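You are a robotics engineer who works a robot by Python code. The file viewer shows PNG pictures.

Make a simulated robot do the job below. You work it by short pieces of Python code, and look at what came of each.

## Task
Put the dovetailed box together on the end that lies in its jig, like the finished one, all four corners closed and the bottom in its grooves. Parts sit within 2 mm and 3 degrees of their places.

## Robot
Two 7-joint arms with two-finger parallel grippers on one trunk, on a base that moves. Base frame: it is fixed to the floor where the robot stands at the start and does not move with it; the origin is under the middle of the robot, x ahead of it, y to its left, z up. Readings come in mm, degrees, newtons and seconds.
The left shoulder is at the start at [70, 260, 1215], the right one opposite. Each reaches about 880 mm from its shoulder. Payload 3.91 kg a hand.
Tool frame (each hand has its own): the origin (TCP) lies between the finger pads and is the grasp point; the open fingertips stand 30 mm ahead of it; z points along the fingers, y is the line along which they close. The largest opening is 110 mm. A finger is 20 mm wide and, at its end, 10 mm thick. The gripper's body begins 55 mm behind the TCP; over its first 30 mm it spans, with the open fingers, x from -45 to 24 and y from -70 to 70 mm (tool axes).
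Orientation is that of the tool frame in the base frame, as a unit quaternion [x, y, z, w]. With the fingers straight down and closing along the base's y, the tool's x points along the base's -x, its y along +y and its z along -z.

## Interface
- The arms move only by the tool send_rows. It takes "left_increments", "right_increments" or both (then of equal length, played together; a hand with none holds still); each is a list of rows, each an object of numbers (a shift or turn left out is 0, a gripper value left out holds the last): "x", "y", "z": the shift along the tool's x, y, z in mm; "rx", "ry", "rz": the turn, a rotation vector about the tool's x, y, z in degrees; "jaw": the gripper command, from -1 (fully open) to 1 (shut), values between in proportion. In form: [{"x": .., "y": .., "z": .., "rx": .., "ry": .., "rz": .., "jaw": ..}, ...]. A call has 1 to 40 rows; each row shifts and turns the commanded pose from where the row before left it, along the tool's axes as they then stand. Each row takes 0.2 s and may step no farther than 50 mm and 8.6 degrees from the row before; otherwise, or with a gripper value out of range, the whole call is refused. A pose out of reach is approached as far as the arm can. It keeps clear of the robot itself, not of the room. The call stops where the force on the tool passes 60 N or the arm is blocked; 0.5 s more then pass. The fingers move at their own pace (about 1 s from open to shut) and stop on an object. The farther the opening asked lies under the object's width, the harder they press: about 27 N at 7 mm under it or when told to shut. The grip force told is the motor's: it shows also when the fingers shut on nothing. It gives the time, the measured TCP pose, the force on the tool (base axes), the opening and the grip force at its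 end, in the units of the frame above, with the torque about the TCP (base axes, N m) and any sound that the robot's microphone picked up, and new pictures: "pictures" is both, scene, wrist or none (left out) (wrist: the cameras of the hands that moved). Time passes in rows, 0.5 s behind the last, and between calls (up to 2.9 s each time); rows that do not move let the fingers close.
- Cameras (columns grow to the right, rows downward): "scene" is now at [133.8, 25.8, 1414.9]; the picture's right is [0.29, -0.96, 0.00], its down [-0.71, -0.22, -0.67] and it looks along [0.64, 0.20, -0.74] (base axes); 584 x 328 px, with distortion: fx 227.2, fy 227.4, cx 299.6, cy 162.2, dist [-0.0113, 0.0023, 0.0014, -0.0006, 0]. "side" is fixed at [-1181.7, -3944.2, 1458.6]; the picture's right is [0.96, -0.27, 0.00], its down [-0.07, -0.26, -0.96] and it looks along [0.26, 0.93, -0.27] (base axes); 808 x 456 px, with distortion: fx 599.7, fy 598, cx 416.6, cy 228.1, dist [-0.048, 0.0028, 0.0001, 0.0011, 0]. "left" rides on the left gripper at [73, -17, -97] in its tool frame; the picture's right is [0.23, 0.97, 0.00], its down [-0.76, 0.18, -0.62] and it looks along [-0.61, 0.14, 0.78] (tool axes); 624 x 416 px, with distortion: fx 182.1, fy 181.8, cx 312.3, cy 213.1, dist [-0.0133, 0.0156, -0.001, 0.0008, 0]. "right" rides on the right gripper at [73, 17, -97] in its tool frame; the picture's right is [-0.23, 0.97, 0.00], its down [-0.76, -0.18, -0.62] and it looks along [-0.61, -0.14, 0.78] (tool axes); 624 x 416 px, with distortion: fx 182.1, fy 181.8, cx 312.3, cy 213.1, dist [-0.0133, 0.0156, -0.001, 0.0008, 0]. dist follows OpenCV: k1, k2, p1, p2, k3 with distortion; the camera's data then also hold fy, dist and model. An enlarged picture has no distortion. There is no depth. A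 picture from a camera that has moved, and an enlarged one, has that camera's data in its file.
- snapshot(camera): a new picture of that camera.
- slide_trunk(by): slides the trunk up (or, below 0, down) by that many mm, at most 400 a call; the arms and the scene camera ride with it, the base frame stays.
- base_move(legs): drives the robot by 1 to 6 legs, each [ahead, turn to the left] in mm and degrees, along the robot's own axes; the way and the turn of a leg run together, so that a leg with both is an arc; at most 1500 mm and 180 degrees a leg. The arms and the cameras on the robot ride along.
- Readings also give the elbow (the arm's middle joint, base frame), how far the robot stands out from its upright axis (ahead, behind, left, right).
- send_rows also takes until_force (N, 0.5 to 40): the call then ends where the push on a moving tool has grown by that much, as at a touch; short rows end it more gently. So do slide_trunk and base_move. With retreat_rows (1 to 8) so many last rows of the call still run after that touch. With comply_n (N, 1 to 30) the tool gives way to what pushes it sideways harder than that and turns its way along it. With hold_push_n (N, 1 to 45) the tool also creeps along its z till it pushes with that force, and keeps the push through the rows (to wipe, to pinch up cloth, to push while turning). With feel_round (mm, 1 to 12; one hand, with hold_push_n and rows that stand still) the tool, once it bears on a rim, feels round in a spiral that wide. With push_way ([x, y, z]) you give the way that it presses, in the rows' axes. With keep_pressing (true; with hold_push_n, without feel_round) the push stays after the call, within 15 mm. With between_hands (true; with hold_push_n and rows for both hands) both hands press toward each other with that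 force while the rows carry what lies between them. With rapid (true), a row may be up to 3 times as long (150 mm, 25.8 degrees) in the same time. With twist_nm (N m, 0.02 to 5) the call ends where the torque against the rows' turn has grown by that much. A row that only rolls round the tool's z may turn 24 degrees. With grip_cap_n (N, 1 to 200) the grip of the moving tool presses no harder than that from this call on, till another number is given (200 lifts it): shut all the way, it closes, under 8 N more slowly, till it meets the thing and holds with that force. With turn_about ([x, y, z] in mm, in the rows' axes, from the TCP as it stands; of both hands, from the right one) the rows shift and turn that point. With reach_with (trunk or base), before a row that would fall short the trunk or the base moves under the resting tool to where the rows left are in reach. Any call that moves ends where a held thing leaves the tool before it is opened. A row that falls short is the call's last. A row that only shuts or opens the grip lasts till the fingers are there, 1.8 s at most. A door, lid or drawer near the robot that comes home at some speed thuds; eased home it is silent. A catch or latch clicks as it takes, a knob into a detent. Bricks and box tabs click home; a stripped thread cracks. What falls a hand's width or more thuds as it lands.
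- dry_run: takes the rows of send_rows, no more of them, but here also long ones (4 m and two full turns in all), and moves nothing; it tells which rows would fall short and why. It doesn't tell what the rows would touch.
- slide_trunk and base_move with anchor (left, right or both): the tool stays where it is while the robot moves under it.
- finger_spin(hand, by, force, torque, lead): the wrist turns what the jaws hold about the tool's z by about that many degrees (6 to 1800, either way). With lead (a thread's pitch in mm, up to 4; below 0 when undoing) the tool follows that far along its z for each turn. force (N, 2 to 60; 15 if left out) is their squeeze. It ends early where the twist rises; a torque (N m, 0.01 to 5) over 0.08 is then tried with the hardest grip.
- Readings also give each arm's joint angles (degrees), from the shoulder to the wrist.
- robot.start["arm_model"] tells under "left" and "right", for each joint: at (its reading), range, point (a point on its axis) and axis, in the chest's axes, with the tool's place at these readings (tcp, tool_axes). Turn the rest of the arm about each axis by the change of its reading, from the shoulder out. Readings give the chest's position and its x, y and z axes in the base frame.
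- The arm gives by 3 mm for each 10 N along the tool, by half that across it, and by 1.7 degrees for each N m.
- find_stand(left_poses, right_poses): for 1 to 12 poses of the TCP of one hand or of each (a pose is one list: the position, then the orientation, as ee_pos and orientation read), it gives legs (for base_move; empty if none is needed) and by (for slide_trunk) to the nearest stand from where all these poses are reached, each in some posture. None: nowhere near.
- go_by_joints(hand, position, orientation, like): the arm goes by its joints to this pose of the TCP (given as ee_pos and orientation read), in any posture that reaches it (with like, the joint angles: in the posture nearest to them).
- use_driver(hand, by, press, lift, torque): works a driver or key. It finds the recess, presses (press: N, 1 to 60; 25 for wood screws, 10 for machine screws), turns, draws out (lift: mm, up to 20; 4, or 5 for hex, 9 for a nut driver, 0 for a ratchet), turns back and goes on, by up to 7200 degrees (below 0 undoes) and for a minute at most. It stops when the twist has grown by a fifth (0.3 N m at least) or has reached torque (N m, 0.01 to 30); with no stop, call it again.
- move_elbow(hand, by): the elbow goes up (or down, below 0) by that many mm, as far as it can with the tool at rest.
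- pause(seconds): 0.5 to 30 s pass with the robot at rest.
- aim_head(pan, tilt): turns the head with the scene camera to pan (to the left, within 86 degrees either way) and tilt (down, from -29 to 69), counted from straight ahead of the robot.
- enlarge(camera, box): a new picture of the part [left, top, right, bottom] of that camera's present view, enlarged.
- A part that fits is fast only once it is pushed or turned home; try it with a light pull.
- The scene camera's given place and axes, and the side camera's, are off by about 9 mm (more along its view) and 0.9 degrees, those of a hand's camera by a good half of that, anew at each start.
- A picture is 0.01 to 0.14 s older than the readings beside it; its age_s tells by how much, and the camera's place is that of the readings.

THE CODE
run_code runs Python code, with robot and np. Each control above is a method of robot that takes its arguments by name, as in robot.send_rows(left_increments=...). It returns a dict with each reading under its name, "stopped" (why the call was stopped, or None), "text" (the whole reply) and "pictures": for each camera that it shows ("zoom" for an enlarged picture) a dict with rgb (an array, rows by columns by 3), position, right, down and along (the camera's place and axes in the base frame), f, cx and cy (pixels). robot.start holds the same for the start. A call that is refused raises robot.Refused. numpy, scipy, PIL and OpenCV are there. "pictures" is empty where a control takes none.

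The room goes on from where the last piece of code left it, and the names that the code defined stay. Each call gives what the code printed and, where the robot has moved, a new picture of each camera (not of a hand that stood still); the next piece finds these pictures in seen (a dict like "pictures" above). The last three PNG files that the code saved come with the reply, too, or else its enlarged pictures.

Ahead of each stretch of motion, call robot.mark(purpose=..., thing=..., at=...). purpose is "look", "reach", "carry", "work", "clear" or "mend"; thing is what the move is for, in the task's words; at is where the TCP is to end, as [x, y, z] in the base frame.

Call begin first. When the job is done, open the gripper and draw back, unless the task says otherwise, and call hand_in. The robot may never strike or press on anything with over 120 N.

Request:
begin()

```text
The code runs in /workdir/runs/start0.
time_s: 0.0
left_ee_pos: [460.2, 435.6, 1071.3]
left_orientation: [0.0, 1.0, 0.0, 0.0]
left_force: [-0.1, 0.1, 0.4]
left_torque: [-0.01, 0.04, 0.01]
left_width: 109.9
left_finger_force: 0.1
left_joint angles: [-34.6, 134.1, 25.2, 111.9, -59.5, 25.6, 141.9]
left_elbow: [247.7, 522.2, 1423.0]
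right_ee_pos: [381.8, -64.8, 1079.0]
right_orientation: [0.0, 1.0, 0.0, 0.0]
right_force: [0.0, 0.4, 0.0]
right_torque: [-0.01, 0.03, -0.01]
right_width: 110.1
right_finger_force: 0.0
right_joint angles: [111.3, 11.0, -86.7, 124.9, -83.6, 21.2, -154.3]
right_elbow: [421.4, -302.5, 1353.8]
trunk travel left (down, up): [-725.0, 215.0]
robot x, y, heading: [0.2, 3.1, -0.1]
stands out: [514.0, 284.0, 607.0, 370.0]
chest position: [-0.5, 0.9, 1214.2]
chest axes: [[1.0, 0.0, -0.0002], [0.0, 1.0, -0.0002], [0.0002, 0.0002, 1.0]]
head pan, tilt: [17.0, 47.9]
at 0 s; pictures: scene, right, left, side
```

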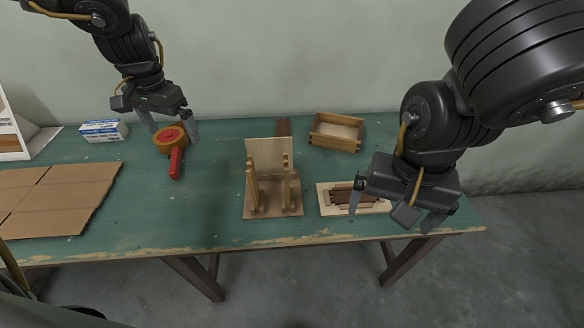

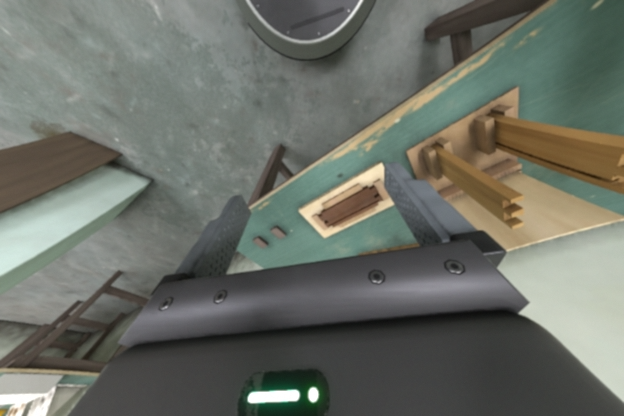

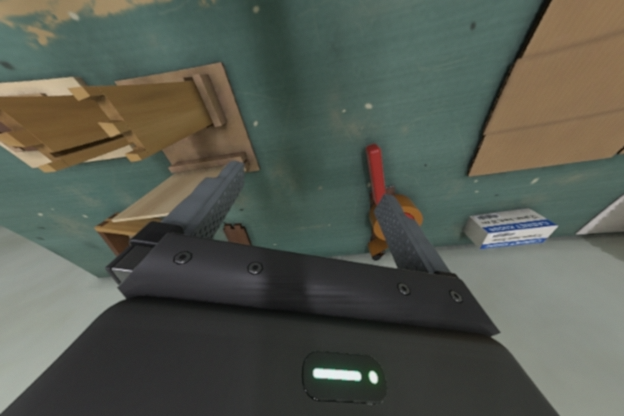

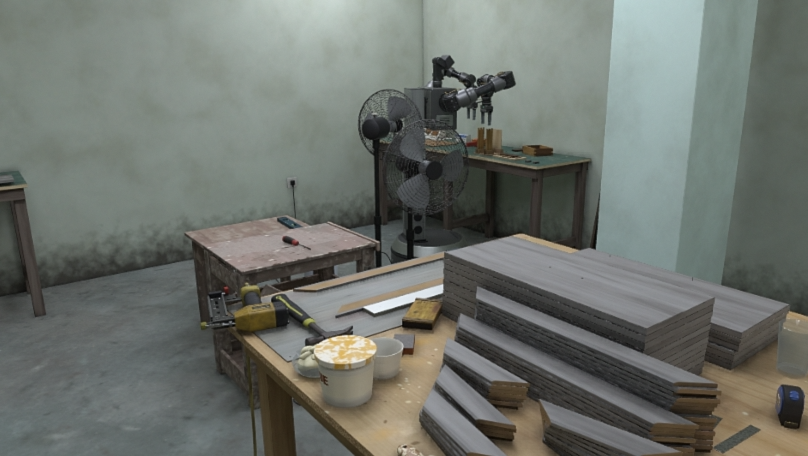

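```python
import json
print(robot.start.keys())
print(robot.start['arm_model'])
for k,v in robot.start['pictures'].items():
    print(k,{a:b for a,b in v.items() if a!='rgb'})
from PIL import Image
def sv(r,name,cam='zoom'):
    Image.fromarray(r['pictures'][cam]['rgb']).save(name)
    return r['pictures'][cam]
r=robot.enlarge(camera='scene',box=[225,105,325,230]); z1=sv(r,'z1.png'); print(r['text']); print({a:b for a,b in z1.items() if a!='rgb'})
r=robot.enlarge(camera='scene',box=[295,100,385,165]); z2=sv(r,'z2.png')
r=robot.enlarge(camera='scene',box=[305,165,405,230]); z3=sv(r,'z3.png')
```

```text
dict_keys(['stopped', 'text', 'time_s', 'left_ee_pos', 'left_orientation', 'left_force', 'left_torque', 'left_width', 'left_finger_force', 'left_joint angles', 'left_elbow', 'right_ee_pos', 'right_orientation', 'right_force', 'right_torque', 'right_width', 'right_finger_force', 'right_joint angles', 'right_elbow', 'trunk travel left (down, up)', 'robot x, y, heading', 'stands out', 'chest position', 'chest axes', 'head pan, tilt', 'pictures', 'arm_model'])
{'left': {'at': [-34.64, 134.09, 25.16, 111.94, -59.47, 25.65, 141.95], 'range': [[-66.0, 170.0], [-23.0, 147.0], [-147.0, 147.0], [2.0, 144.0], [-84.0, 84.0], [-115.0, 115.0], [-172.0, 172.0]], 'point': [[69.8, 187.6, 0.1], [69.8, 260.0, 0.1], [114.7, 341.5, 65.1], [247.9, 522.5, 208.7], [433.3, 413.8, 115.8], [459.7, 434.5, 45.9], [459.7, 434.5, -9.1]], 'axis': [[0.0, -1.0, -0.0002], [0.8228, 0.0001, -0.5683], [-0.3954, -0.7181, -0.5726], [-0.0196, 0.6299, -0.7764], [-0.7098, -0.5556, -0.4329], [-0.6164, 0.7874, 0.0], [0.0, 0.0, 1.0]], 'slides': [False, False, False, False, False, False, False], 'tcp': [459.7, 434.5, -144.1], 'tool_axes': [[-1.0, 0.0, 0.0], [0.0, 1.0, 0.0], [0.0, 0.0, -1.0]]}, 'right': {'at': [111.26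, 11.01, -86.68, 124.88, -83.65, 21.24, -154.34], 'range': [[-66.0, 170.0], [-23.0, 147.0], [-147.0, 147.0], [2.0, 144.0], [-84.0, 84.0], [-115.0, 115.0], [-172.0, 172.0]], 'point': [[69.8, -188.0, 0.1], [69.8, -260.3, 0.0], [173.6, -282.0, 40.5], [420.8, -302.3, 138.6], [355.3, -77.8, 126.1], [380.6, -65.6, 53.8], [380.6, -65.6, -1.2]], 'axis': [[0.0, -1.0, -0.0002], [0.3627, 0.0002, -0.9319], [0.9147, -0.1911, 0.356], [-0.3724, -0.0571, 0.9263], [0.84, 0.4036, 0.3626], [-0.4333, 0.9013, 0.0007], [0.0, 0.0008, -1.0]], 'slides': [False, False, False, False, False, False, False], 'tcp': [380.6, -65.5, -136.2], 'tool_axes': [[-1.0, -0.0003, 0.0], [-0.0003, 1.0, 0.0008], [0.0, 0.0008, -1.0]]}}
scene {'position': array([ 133.8,   25.8, 1414.9]), 'right': array([ 2.924e-01, -9.563e-01,  1.000e-04]), 'down': array([-0.7098, -0.2171, -0.6701]), 'along': array([ 0.6408,  0.1959, -0.7423]), 'f': 227.2, 'cx': 299.6, 'cy': 162.2, 'fy': 227.4, 'dist': array([-0.0113,  0.0023,  0.0014, -0.0006,  0.    ]), 'model': 'radial', 'age_s': 0.038}
right {'position': array([ 307.9,  -47.6, 1175.5]), 'right': array([2.270e-01, 9.739e-01, 6.000e-04]), 'down': array([ 0.7619, -0.178 ,  0.6227]), 'along': array([ 0.6065, -0.1409, -0.7824]), 'f': 182.1, 'cx': 312.3, 'cy': 213.1, 'fy': 181.8, 'dist': array([-0.0133,  0.0156, -0.001 ,  0.0008,  0.    ]), 'model': 'radial', 'age_s': 0.044}
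left {'position': array([ 386.9,  417.7, 1167.5]), 'right': array([-0.2271,  0.9738, -0.0012]), 'down': array([0.7616, 0.1784, 0.623 ]), 'along': array([ 0.6069,  0.1406, -0.7822]), 'f': 182.1, 'cx': 312.3, 'cy': 213.1, 'fy': 181.8, 'dist': array([-0.0133,  0.0156, -0.001 ,  0.0008,  0.    ]), 'model': 'radial', 'age_s': 0.027}
side {'position': array([-1181.7, -3944.2,  1458.6]), 'right': array([ 0.9637, -0.267 ,  0.    ]), 'down': array([-0.0721, -0.26  , -0.9629]), 'along': array([ 0.2571,  0.9279, -0.2698]), 'f': 599.7, 'cx': 416.6, 'cy': 228.1, 'fy': 598.0, 'dist': array([-0.048 ,  0.0028,  0.0001,  0.0011,  0.    ]), 'model': 'radial', 'age_s': 0.099}
2.62 times; it has an f, cx and cy of its own
{'position': array([ 133.8,   25.8, 1414.9]), 'right': array([ 2.924e-01, -9.563e-01,  1.000e-04]), 'down': array([-0.7098, -0.2171, -0.6701]), 'along': array([ 0.6408,  0.1959, -0.7423]), 'f': 594.7, 'cx': 356.5, 'cy': 150.0, 'age_s': 0.038}
at 0 s; pictures: z1.png, z2.png, z3.png
```

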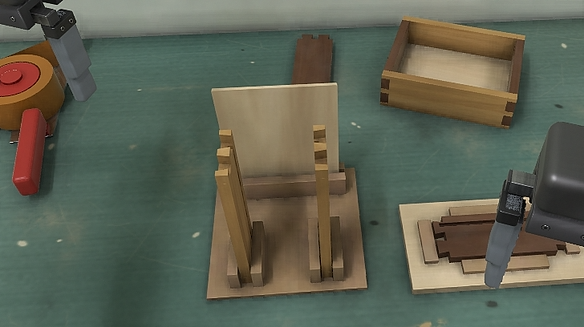

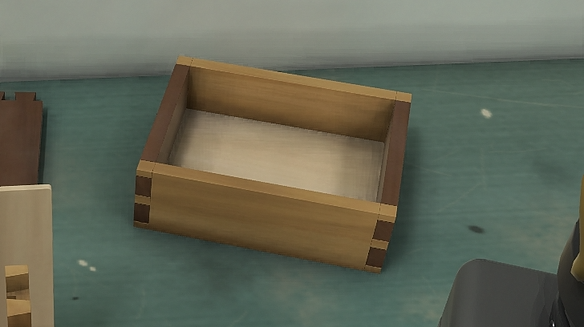

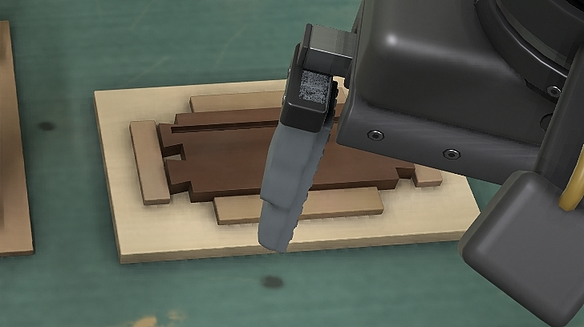

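```python
def enl(cam,box,name):
    r=robot.enlarge(camera=cam,box=box); p=sv(r,name); print(name,r['text'].split('\n')[0],p['rgb'].shape,p['f'],p['cx'],p['cy']); return p
Z={}
Z['s_rack1']=enl('scene',[225,135,322,190],'a1.png')
Z['s_rack2']=enl('scene',[225,170,322,225],'a2.png')
Z['s_end']=enl('scene',[240,105,337,160],'a3.png')
```

```text
a1.png 5.95 times; it has an f, cx and cy of its own (327, 584, 3) 1352.0 447.4 162.0
a2.png 5.95 times; it has an f, cx and cy of its own (327, 584, 3) 1352.0 447.4 -46.4
a3.png 5.94 times; it has an f, cx and cy of its own (327, 584, 3) 1350.0 357.9 340.1
at 0 s; pictures: a1.png, a2.png, a3.png
```

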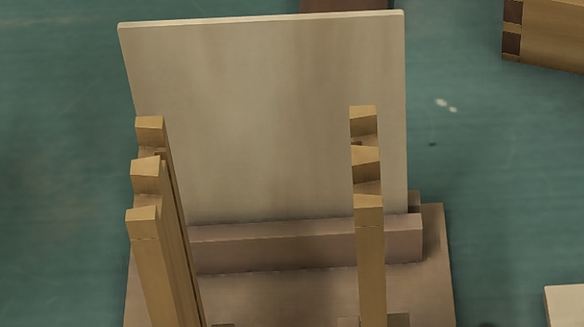

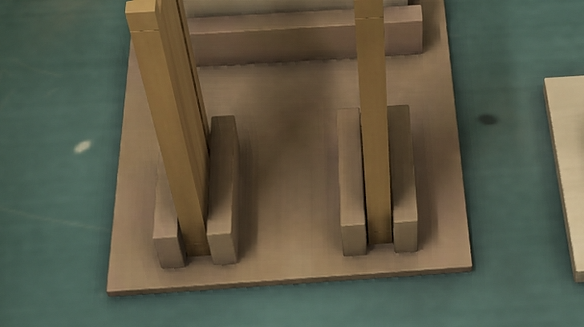

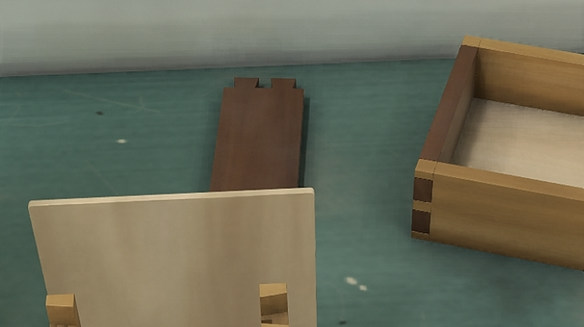

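```python
Z['r_jig']=enl('right',[290,155,410,245],'b1.png')
Z['r_rack']=enl('right',[400,70,624,260],'b2.png')
Z['l_rack']=enl('left',[0,40,280,260],'b3.png')
```

```text
b1.png 4.59 times; it has an f, cx and cy of its own (414, 624, 3) 835.0 138.9 266.8
b2.png 2.18 times; it has an f, cx and cy of its own (414, 624, 3) 396.6 -70.3 311.0
b3.png 1.88 times; it has an f, cx and cy of its own (414, 624, 3) 342.8 599.9 325.0
at 0 s; pictures: b1.png, b2.png, b3.png
```

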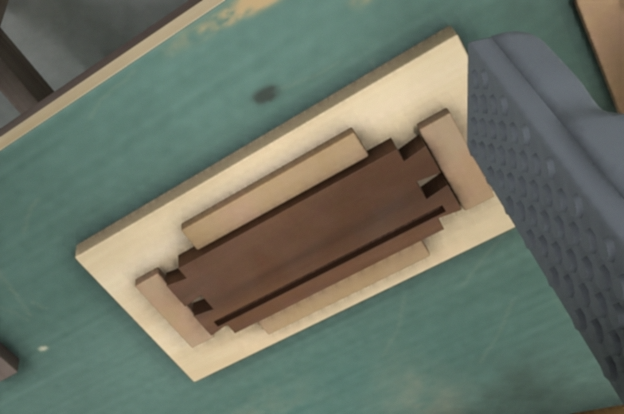

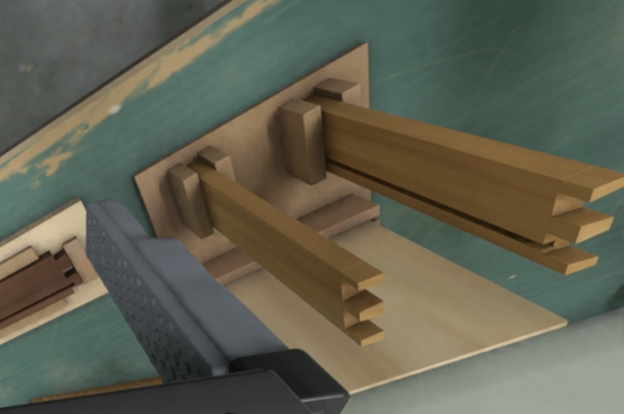

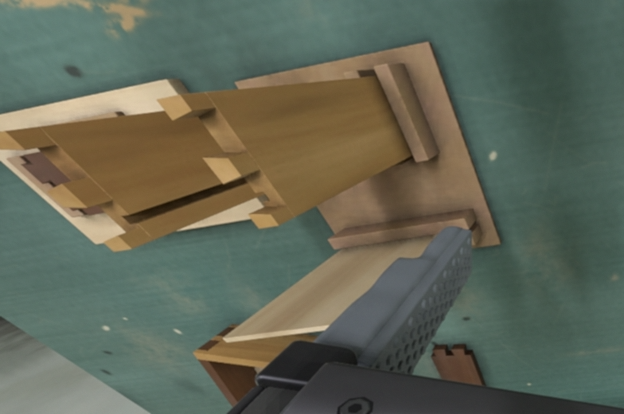

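```python
import cv2, pickle
from PIL import Image, ImageDraw
from scipy.spatial.transform import Rotation as Rot
def K(p): return np.array([[p['f'],0,p['cx']],[0,p.get('fy',p['f']),p['cy']],[0,0,1.]])
def Rc(p):
    M=np.array([p['right'],p['down'],p['along']],float); U,S,Vt=np.linalg.svd(M); return U@Vt
SIZE={'scene':(584,328),'left':(624,416),'right':(624,416),'side':(808,456)}
def mosaic(cam,box,S=6.0):
    W,H=SIZE[cam]; tw,th=W/S,H/S
    l,t,r_,b=box
    nx=int(np.ceil((r_-l)/(tw*0.88))); ny=int(np.ceil((b-t)/(th*0.88)))
    tiles=[]
    for j in range(ny):
        for i in range(nx):
            cx_=l+(r_-l)*(i+.5)/nx; cy_=t+(b-t)*(j+.5)/ny
            x0=min(max(cx_-tw/2,0),W-tw); y0=min(max(cy_-th/2,0),H-th)
            rr=robot.enlarge(camera=cam,box=[float(x0),float(y0),float(x0+tw),float(y0+th)])
            tiles.append(rr['pictures']['zoom'])
    base=robot.start['pictures'][cam]
    f=base['f']*S; cx=(base['cx']-l)*S; cy=(base['cy']-t)*S
    w,h=int((r_-l)*S),int((b-t)*S)
    acc=np.zeros((h,w,3),np.float32); wt=np.zeros((h,w),np.float32)
    Km=np.array([[f,0,cx],[0,f,cy],[0,0,1]])
    for p in tiles:
        Hm=Km@Rc(tiles[0])@Rc(p).T@np.linalg.inv(K(p))
        hh,ww=p['rgb'].shape[:2]
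        yy,xx=np.mgrid[0:hh,0:ww]; wm=np.minimum(np.minimum(xx,ww-1-xx),np.minimum(yy,hh-1-yy)).astype(np.float32)
        a=cv2.warpPerspective(p['rgb'].astype(np.float32),Hm,(w,h),flags=cv2.INTER_CUBIC,borderMode=cv2.BORDER_REPLICATE); m=cv2.warpPerspective(wm,Hm,(w,h))
        acc+=a*m[...,None]; wt+=m
    img=np.clip(acc/np.maximum(wt,1e-6)[...,None],0,255).astype(np.uint8)
    o={k:tiles[0][k] for k in ('position','right','down','along')}
    o.update(rgb=img,f=f,cx=cx,cy=cy,cam=cam)
    return o
M={}
M['s0']=mosaic('scene',[230,100,410,230])
Image.fromarray(M['s0']['rgb']).save('m_s0.png')
M['r0']=mosaic('right',[240,70,624,270],S=4)
Image.fromarray(M['r0']['rgb']).save('m_r0.png')
M['l0']=mosaic('left',[0,50,290,270],S=5)
Image.fromarray(M['l0']['rgb']).save('m_l0.png')
```

```text
at 0 s; pictures: m_s0.png, m_r0.png, m_l0.png
```

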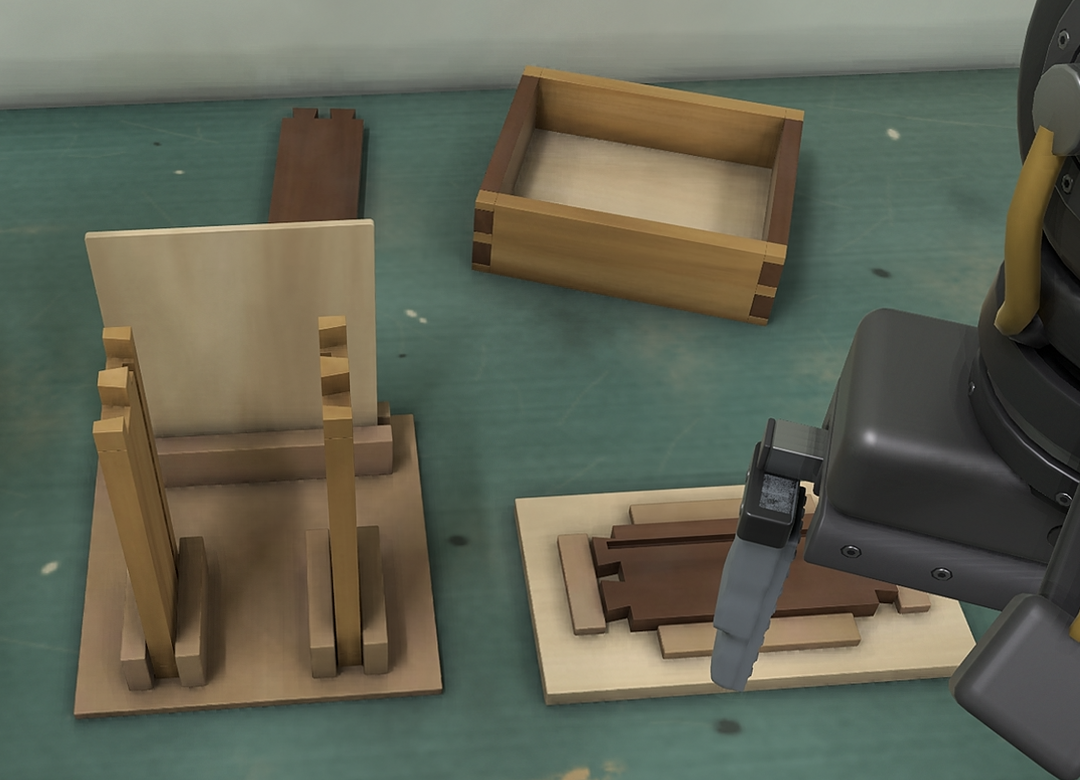

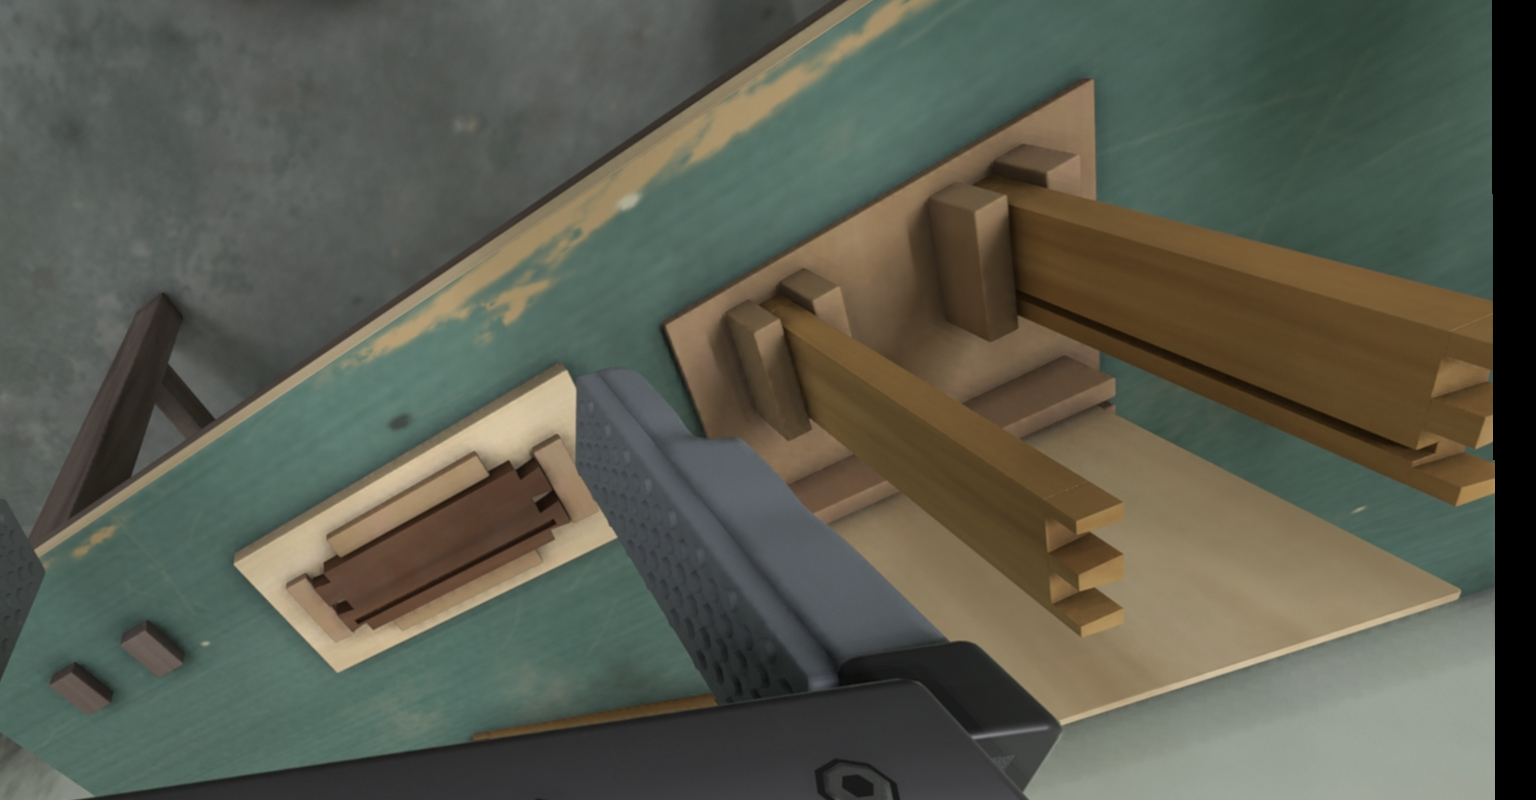

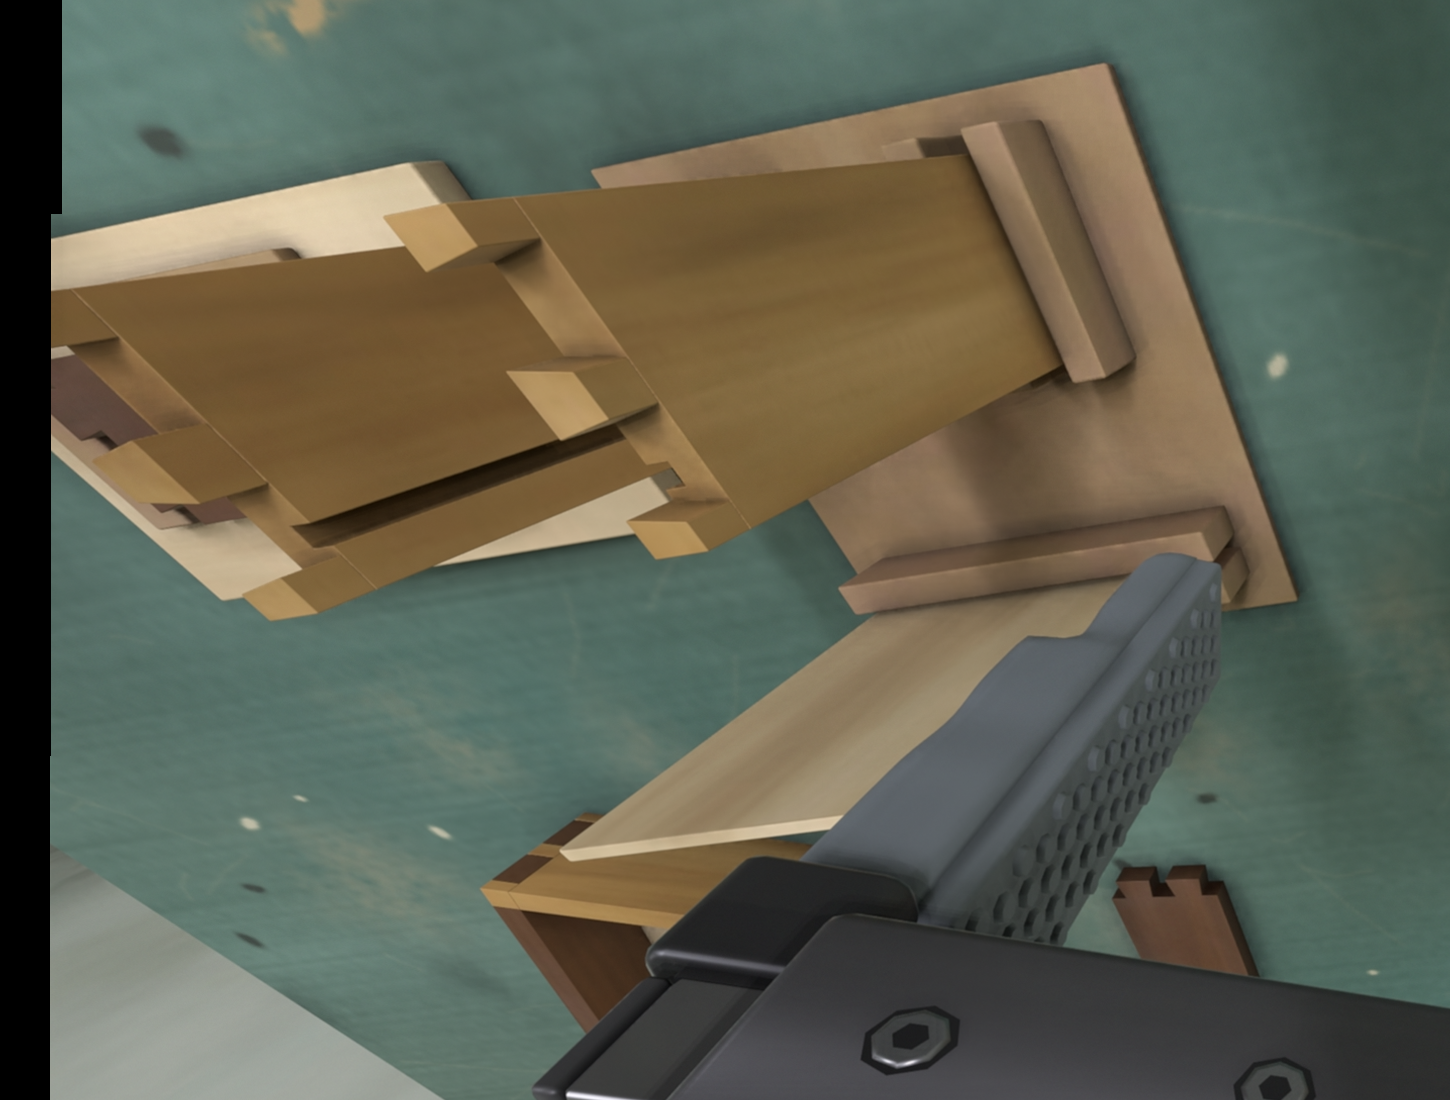

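```python
def ray(p,u,v):
    d=Rc(p).T@np.array([(u-p['cx'])/p['f'],(v-p['cy'])/p['f'],1.]); return np.array(p['position'],float),d/np.linalg.norm(d)
def proj(p,P):
    q=(np.atleast_2d(P)-p['position'])@Rc(p).T
    return np.squeeze(np.c_[p['cx']+p['f']*q[:,0]/q[:,2],p['cy']+p['f']*q[:,1]/q[:,2]])
def onz(p,u,v,z):
    o,d=ray(p,u,v); return o+d*(z-o[2])/d[2]
def tri(obs,MM=None):
    MM=MM or M
    A=np.zeros((3,3));b=np.zeros(3);rs=[]
    for k,(u,v) in obs.items():
        o,d=ray(MM[k],u,v);Pm=np.eye(3)-np.outer(d,d);A+=Pm;b+=Pm@o;rs.append((o,Pm))
    X=np.linalg.solve(A,b); return X,[round(float(np.linalg.norm(Pm@(X-o))),1) for o,Pm in rs]
np.set_printoptions(precision=2,suppress=True,linewidth=150)
pts={'rackNL':dict(s0=(75,713),r0=(1092,80),l0=(1107,64)),
'rackNR':dict(s0=(442,688),r0=(665,325),l0=(592,171)),
'jigNL':dict(s0=(546,696),r0=(568,372),l0=(412,163)),
'dark':dict(s0=(728,727),r0=(400,422),l0=(162,141)),
'white':dict(s0=(50,568),l0=(1277,365)),
'botTL':dict(s0=(86,237),r0=(1455,590)),
'botTR':dict(s0=(373,224),l0=(560,850)),
'Lpin_near_in':dict(s0=(123,431),l0=(384,216)),
'Lpin_near_out':dict(s0=(94,434),l0=(441,204)),
'Rpin_near_out':dict(s0=(352,417),r0=(1072,515)),
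'Rpin_near_in':dict(s0=(324,419),r0=(1123,502)),
'Rpin_far_in':dict(s0=(318,317),r0=(1123,622),l0=(319,611)),
'Rpin_far_out':dict(s0=(345,316),r0=(1083,636),l0=(271,620)),
'Lpin_far_in':dict(s0=(131,326),r0=(1457,505),l0=(657,559)),
'Lpin_far_out':dict(s0=(103,328),l0=(709,550)),
'boxcorner':dict(s0=(474,202),l0=(481,888)),
}
for k,o in pts.items(): print(k,*tri(o))
```

```text
rackNL [408.82 281.52 799.36] [10.8, 5.8, 5.4]
rackNR [476.81 112.32 798.61] [10.7, 6.8, 4.0]
jigNL [486.4   61.14 804.66] [12.2, 8.6, 3.6]
dark [502.23 -28.99 792.26] [11.2, 8.1, 3.2]
white [481.14 335.55 798.2 ] [7.9, 7.9]
botTL [560.69 321.47 972.77] [5.6, 5.6]
botTR [601.73 190.68 978.7 ] [3.9, 3.9]
Lpin_near_in [439.66 241.09 993.58] [5.5, 5.5]
Lpin_near_out [435.18 251.32 993.9 ] [6.0, 6.0]
Rpin_near_out [478.57 157.22 987.97] [5.7, 5.7]
Rpin_near_in [473.69 167.31 989.99] [6.6, 6.6]
Rpin_far_in [525.82 187.26 993.43] [7.3, 5.7, 1.7]
Rpin_far_out [529.96 176.55 993.56] [7.4, 5.5, 2.0]
Lpin_far_in [495.97 261.57 994.36] [7.5, 5.1, 2.6]
Lpin_far_out [487.82 273.76 995.54] [5.0, 5.0]
boxcorner [636.51 150.03 970.95] [1.4, 1.4]
at 0 s; pictures: none, as the robot has not moved
```

```python
def crop(p,box,s=3,grid=20,name=None,segs=None,ptsd=None,gain=1.0,gamma=1.0):
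    l,t,r_,b=[int(x) for x in box]
    Mx=np.array([[s,0,(0.5-l)*s-0.5],[0,s,(0.5-t)*s-0.5]])
    im=cv2.warpAffine(p['rgb'],Mx,(int((r_-l)*s),int((b-t)*s)),flags=cv2.INTER_CUBIC)
    im=np.clip(255*(im/255.*gain)**gamma,0,255).astype(np.uint8)
    f=lambda u,v:((u+0.5-l)*s-0.5,(v+0.5-t)*s-0.5)
    if segs is not None:
        for a,c,col in segs:
            A=f(*a);C=f(*c)
            if max(abs(A[0]),abs(A[1]),abs(C[0]),abs(C[1]))<2e4:
                cv2.line(im,(int(A[0]*16),int(A[1]*16)),(int(C[0]*16),int(C[1]*16)),col,1,cv2.LINE_AA,4)
    if ptsd is not None:
        for (u,v),col in ptsd:
            A=f(u,v); cv2.circle(im,(int(A[0]*16),int(A[1]*16)),14,col,-1,cv2.LINE_AA,4)
    I=Image.fromarray(im); d=ImageDraw.Draw(I)
    if grid:
        for u in range(-(-l//grid)*grid,r_,grid):
            x=f(u,0)[0]; d.line([(x,0),(x,8)],fill=(255,255,0)); d.text((x+2,8),str(u),fill=(255,255,0))
            for v in range(-(-t//grid)*grid,b,grid):
                y=f(0,v)[1]; d.ellipse([x-1,y-1,x+1,y+1],fill=(0,255,255))
        for v in range(-(-t//grid)*grid,b,grid):
            y=f(0,v)[1]; d.line([(0,y),(8,y)],fill=(255,255,0)); d.text((10,y-5),str(v),fill=(255,255,0))
    if name: I.save(name)
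    return I
def stack(ims,name,horiz=True):
    if horiz:
        O=Image.new('RGB',(sum(i.width for i in ims)+6*len(ims),max(i.height for i in ims))); x=0
        for i in ims: O.paste(i,(x,0)); x+=i.width+6
    else:
        O=Image.new('RGB',(max(i.width for i in ims),sum(i.height for i in ims)+6*len(ims))); y=0
        for i in ims: O.paste(i,(0,y)); y+=i.height+6
    O.save(name)
M['l0e']=mosaic('left',[205,205,275,260],S=6)
M['r0j']=mosaic('right',[290,155,400,245],S=6)
stack([crop(M['l0e'],[90,70,290,250],4,gamma=0.7),crop(M['s0'],[260,90,390,240],5,gamma=0.7)],'c1.png')
stack([crop(M['s0'],[545,490,745,670],4,gamma=0.7),crop(M['s0'],[800,560,950,670],4,gamma=0.7)],'c2.png')
crop(M['r0j'],[100,120,580,440],3,name='c3.png',gamma=0.7)
```

```text
at 0 s; pictures: c1.png, c2.png, c3.png
```

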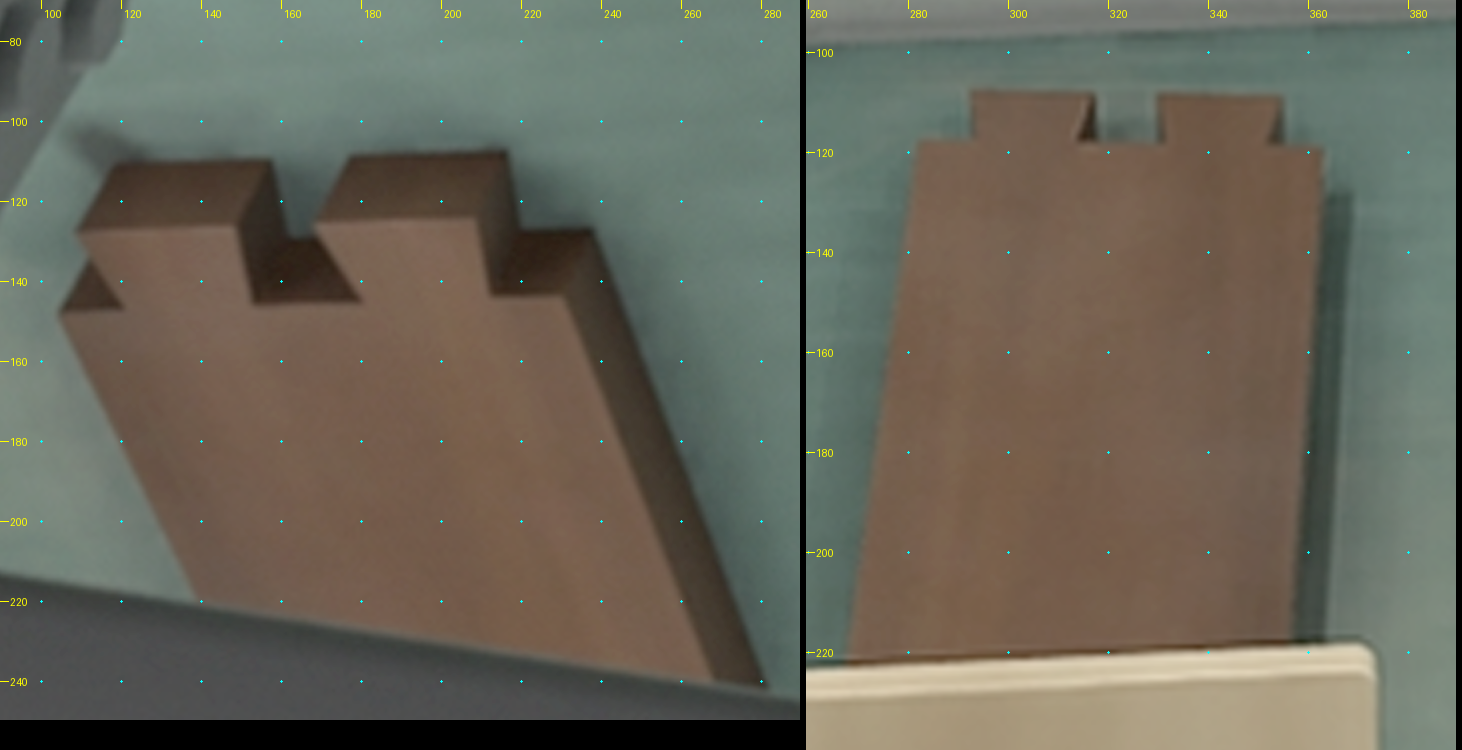

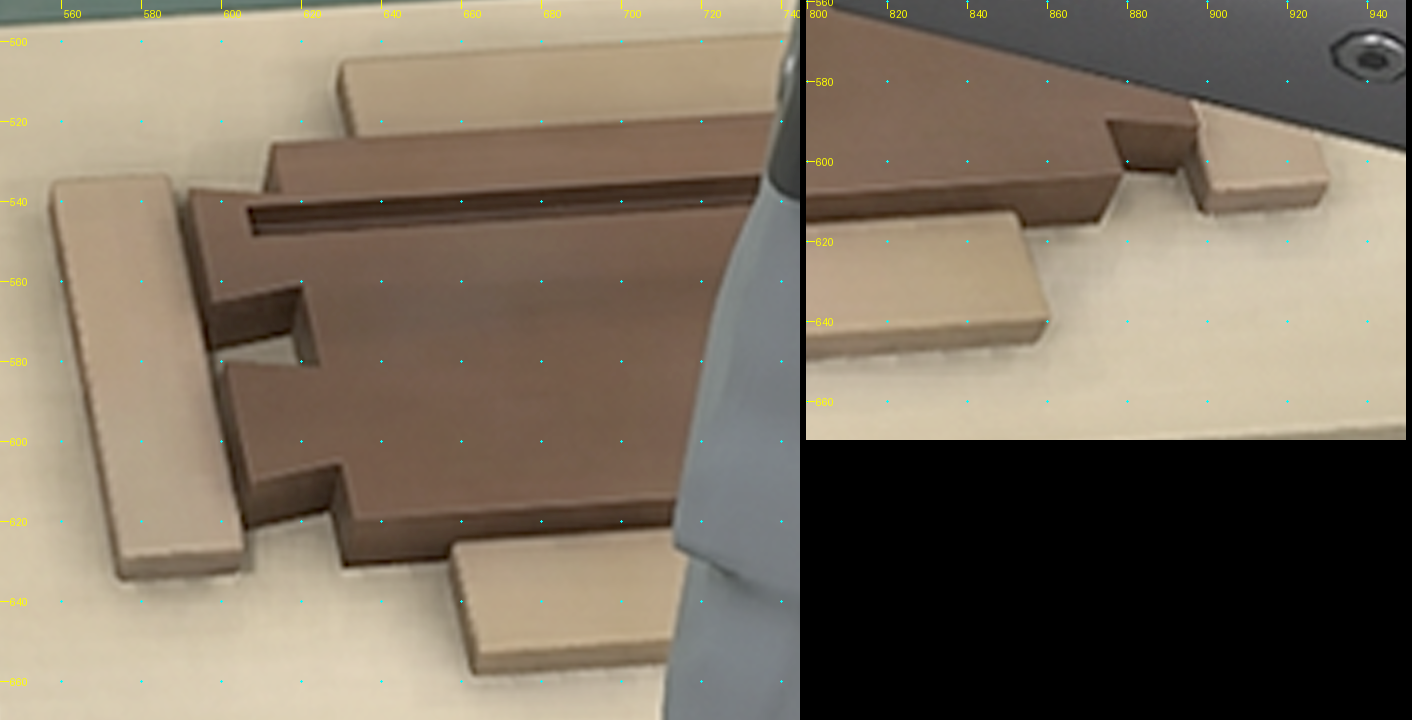

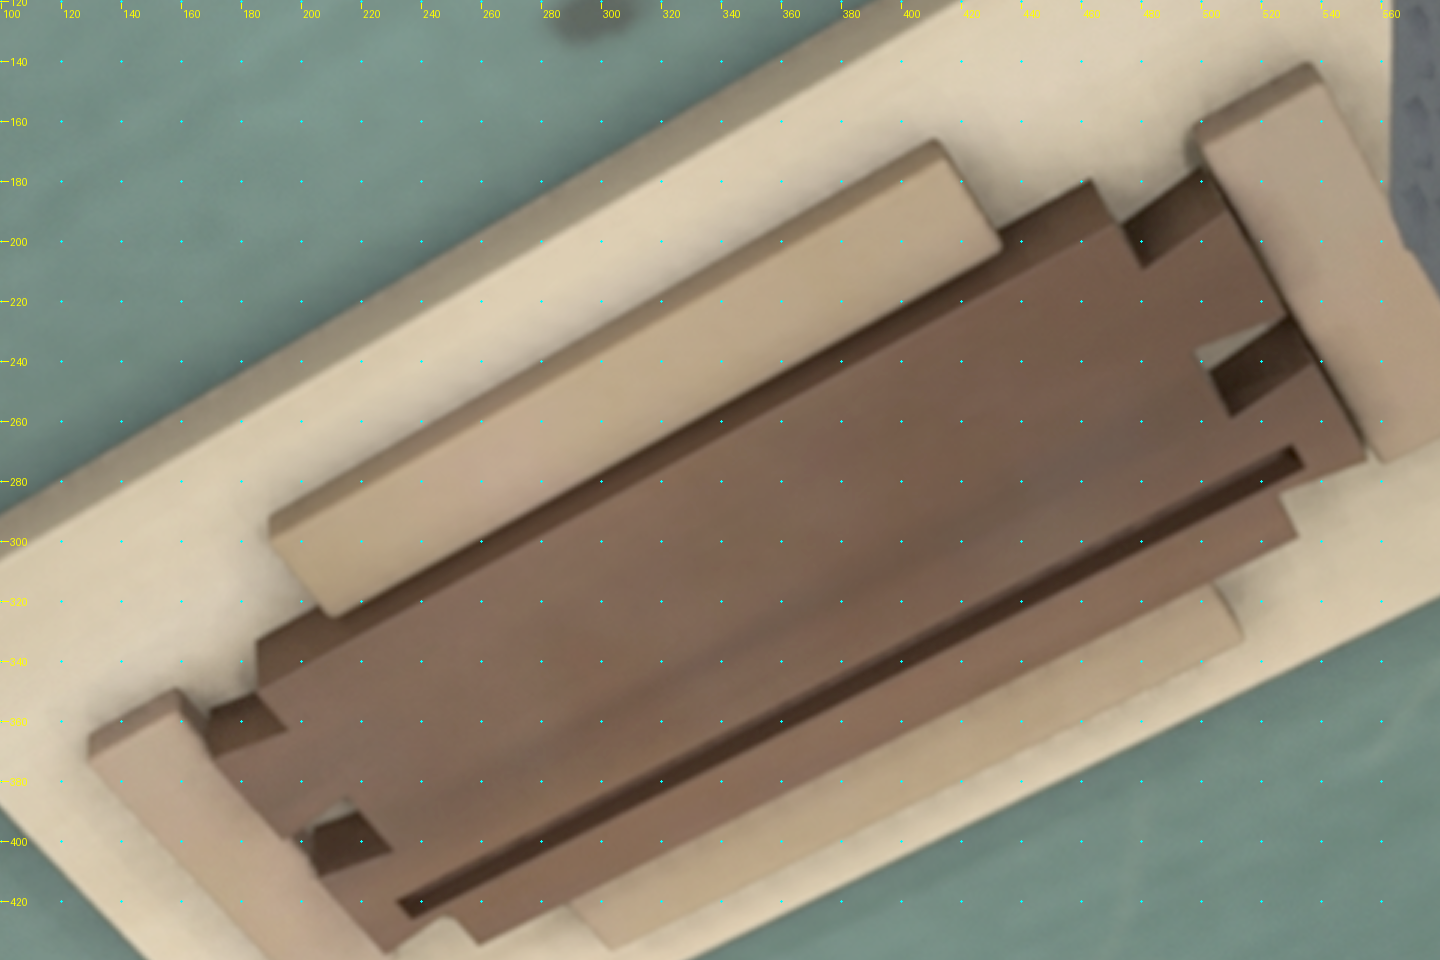

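```python
for k in robot.start:
    if k not in('pictures','arm_model','text'): print(k,repr(robot.start[k]))
stack([crop(M['s0'],[75,310,165,470],6,gamma=0.8),crop(M['s0'],[295,305,385,465],6,gamma=0.8)],'c1.png')
stack([crop(M['s0'],[65,510,225,730],4,gamma=0.8),crop(M['s0'],[290,510,450,730],4,gamma=0.8)],'c2.png')
crop(M['l0'],[200,180,780,640],2.4,grid=40,name='c3.png',gamma=0.8)
```

```text
stopped None
time_s 0.0
left_ee_pos [460.2, 435.6, 1071.3]
left_orientation [0.0, 1.0, 0.0, 0.0]
left_force [-0.1, 0.1, 0.4]
left_torque [-0.01, 0.04, 0.01]
left_width 109.9
left_finger_force 0.1
left_joint angles [-34.6, 134.1, 25.2, 111.9, -59.5, 25.6, 141.9]
left_elbow [247.7, 522.2, 1423.0]
right_ee_pos [381.8, -64.8, 1079.0]
right_orientation [0.0, 1.0, 0.0, 0.0]
right_force [0.0, 0.4, 0.0]
right_torque [-0.01, 0.03, -0.01]
right_width 110.1
right_finger_force 0.0
right_joint angles [111.3, 11.0, -86.7, 124.9, -83.6, 21.2, -154.3]
right_elbow [421.4, -302.5, 1353.8]
trunk travel left (down, up) [-725.0, 215.0]
robot x, y, heading [0.2, 3.1, -0.1]
stands out [514.0, 284.0, 607.0, 370.0]
chest position [-0.5, 0.9, 1214.2]
chest axes [[1.0, 0.0, -0.0002], [0.0, 1.0, -0.0002], [0.0002, 0.0002, 1.0]]
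head pan, tilt [17.0, 47.9]
at 0 s; pictures: c1.png, c2.png, c3.png
```

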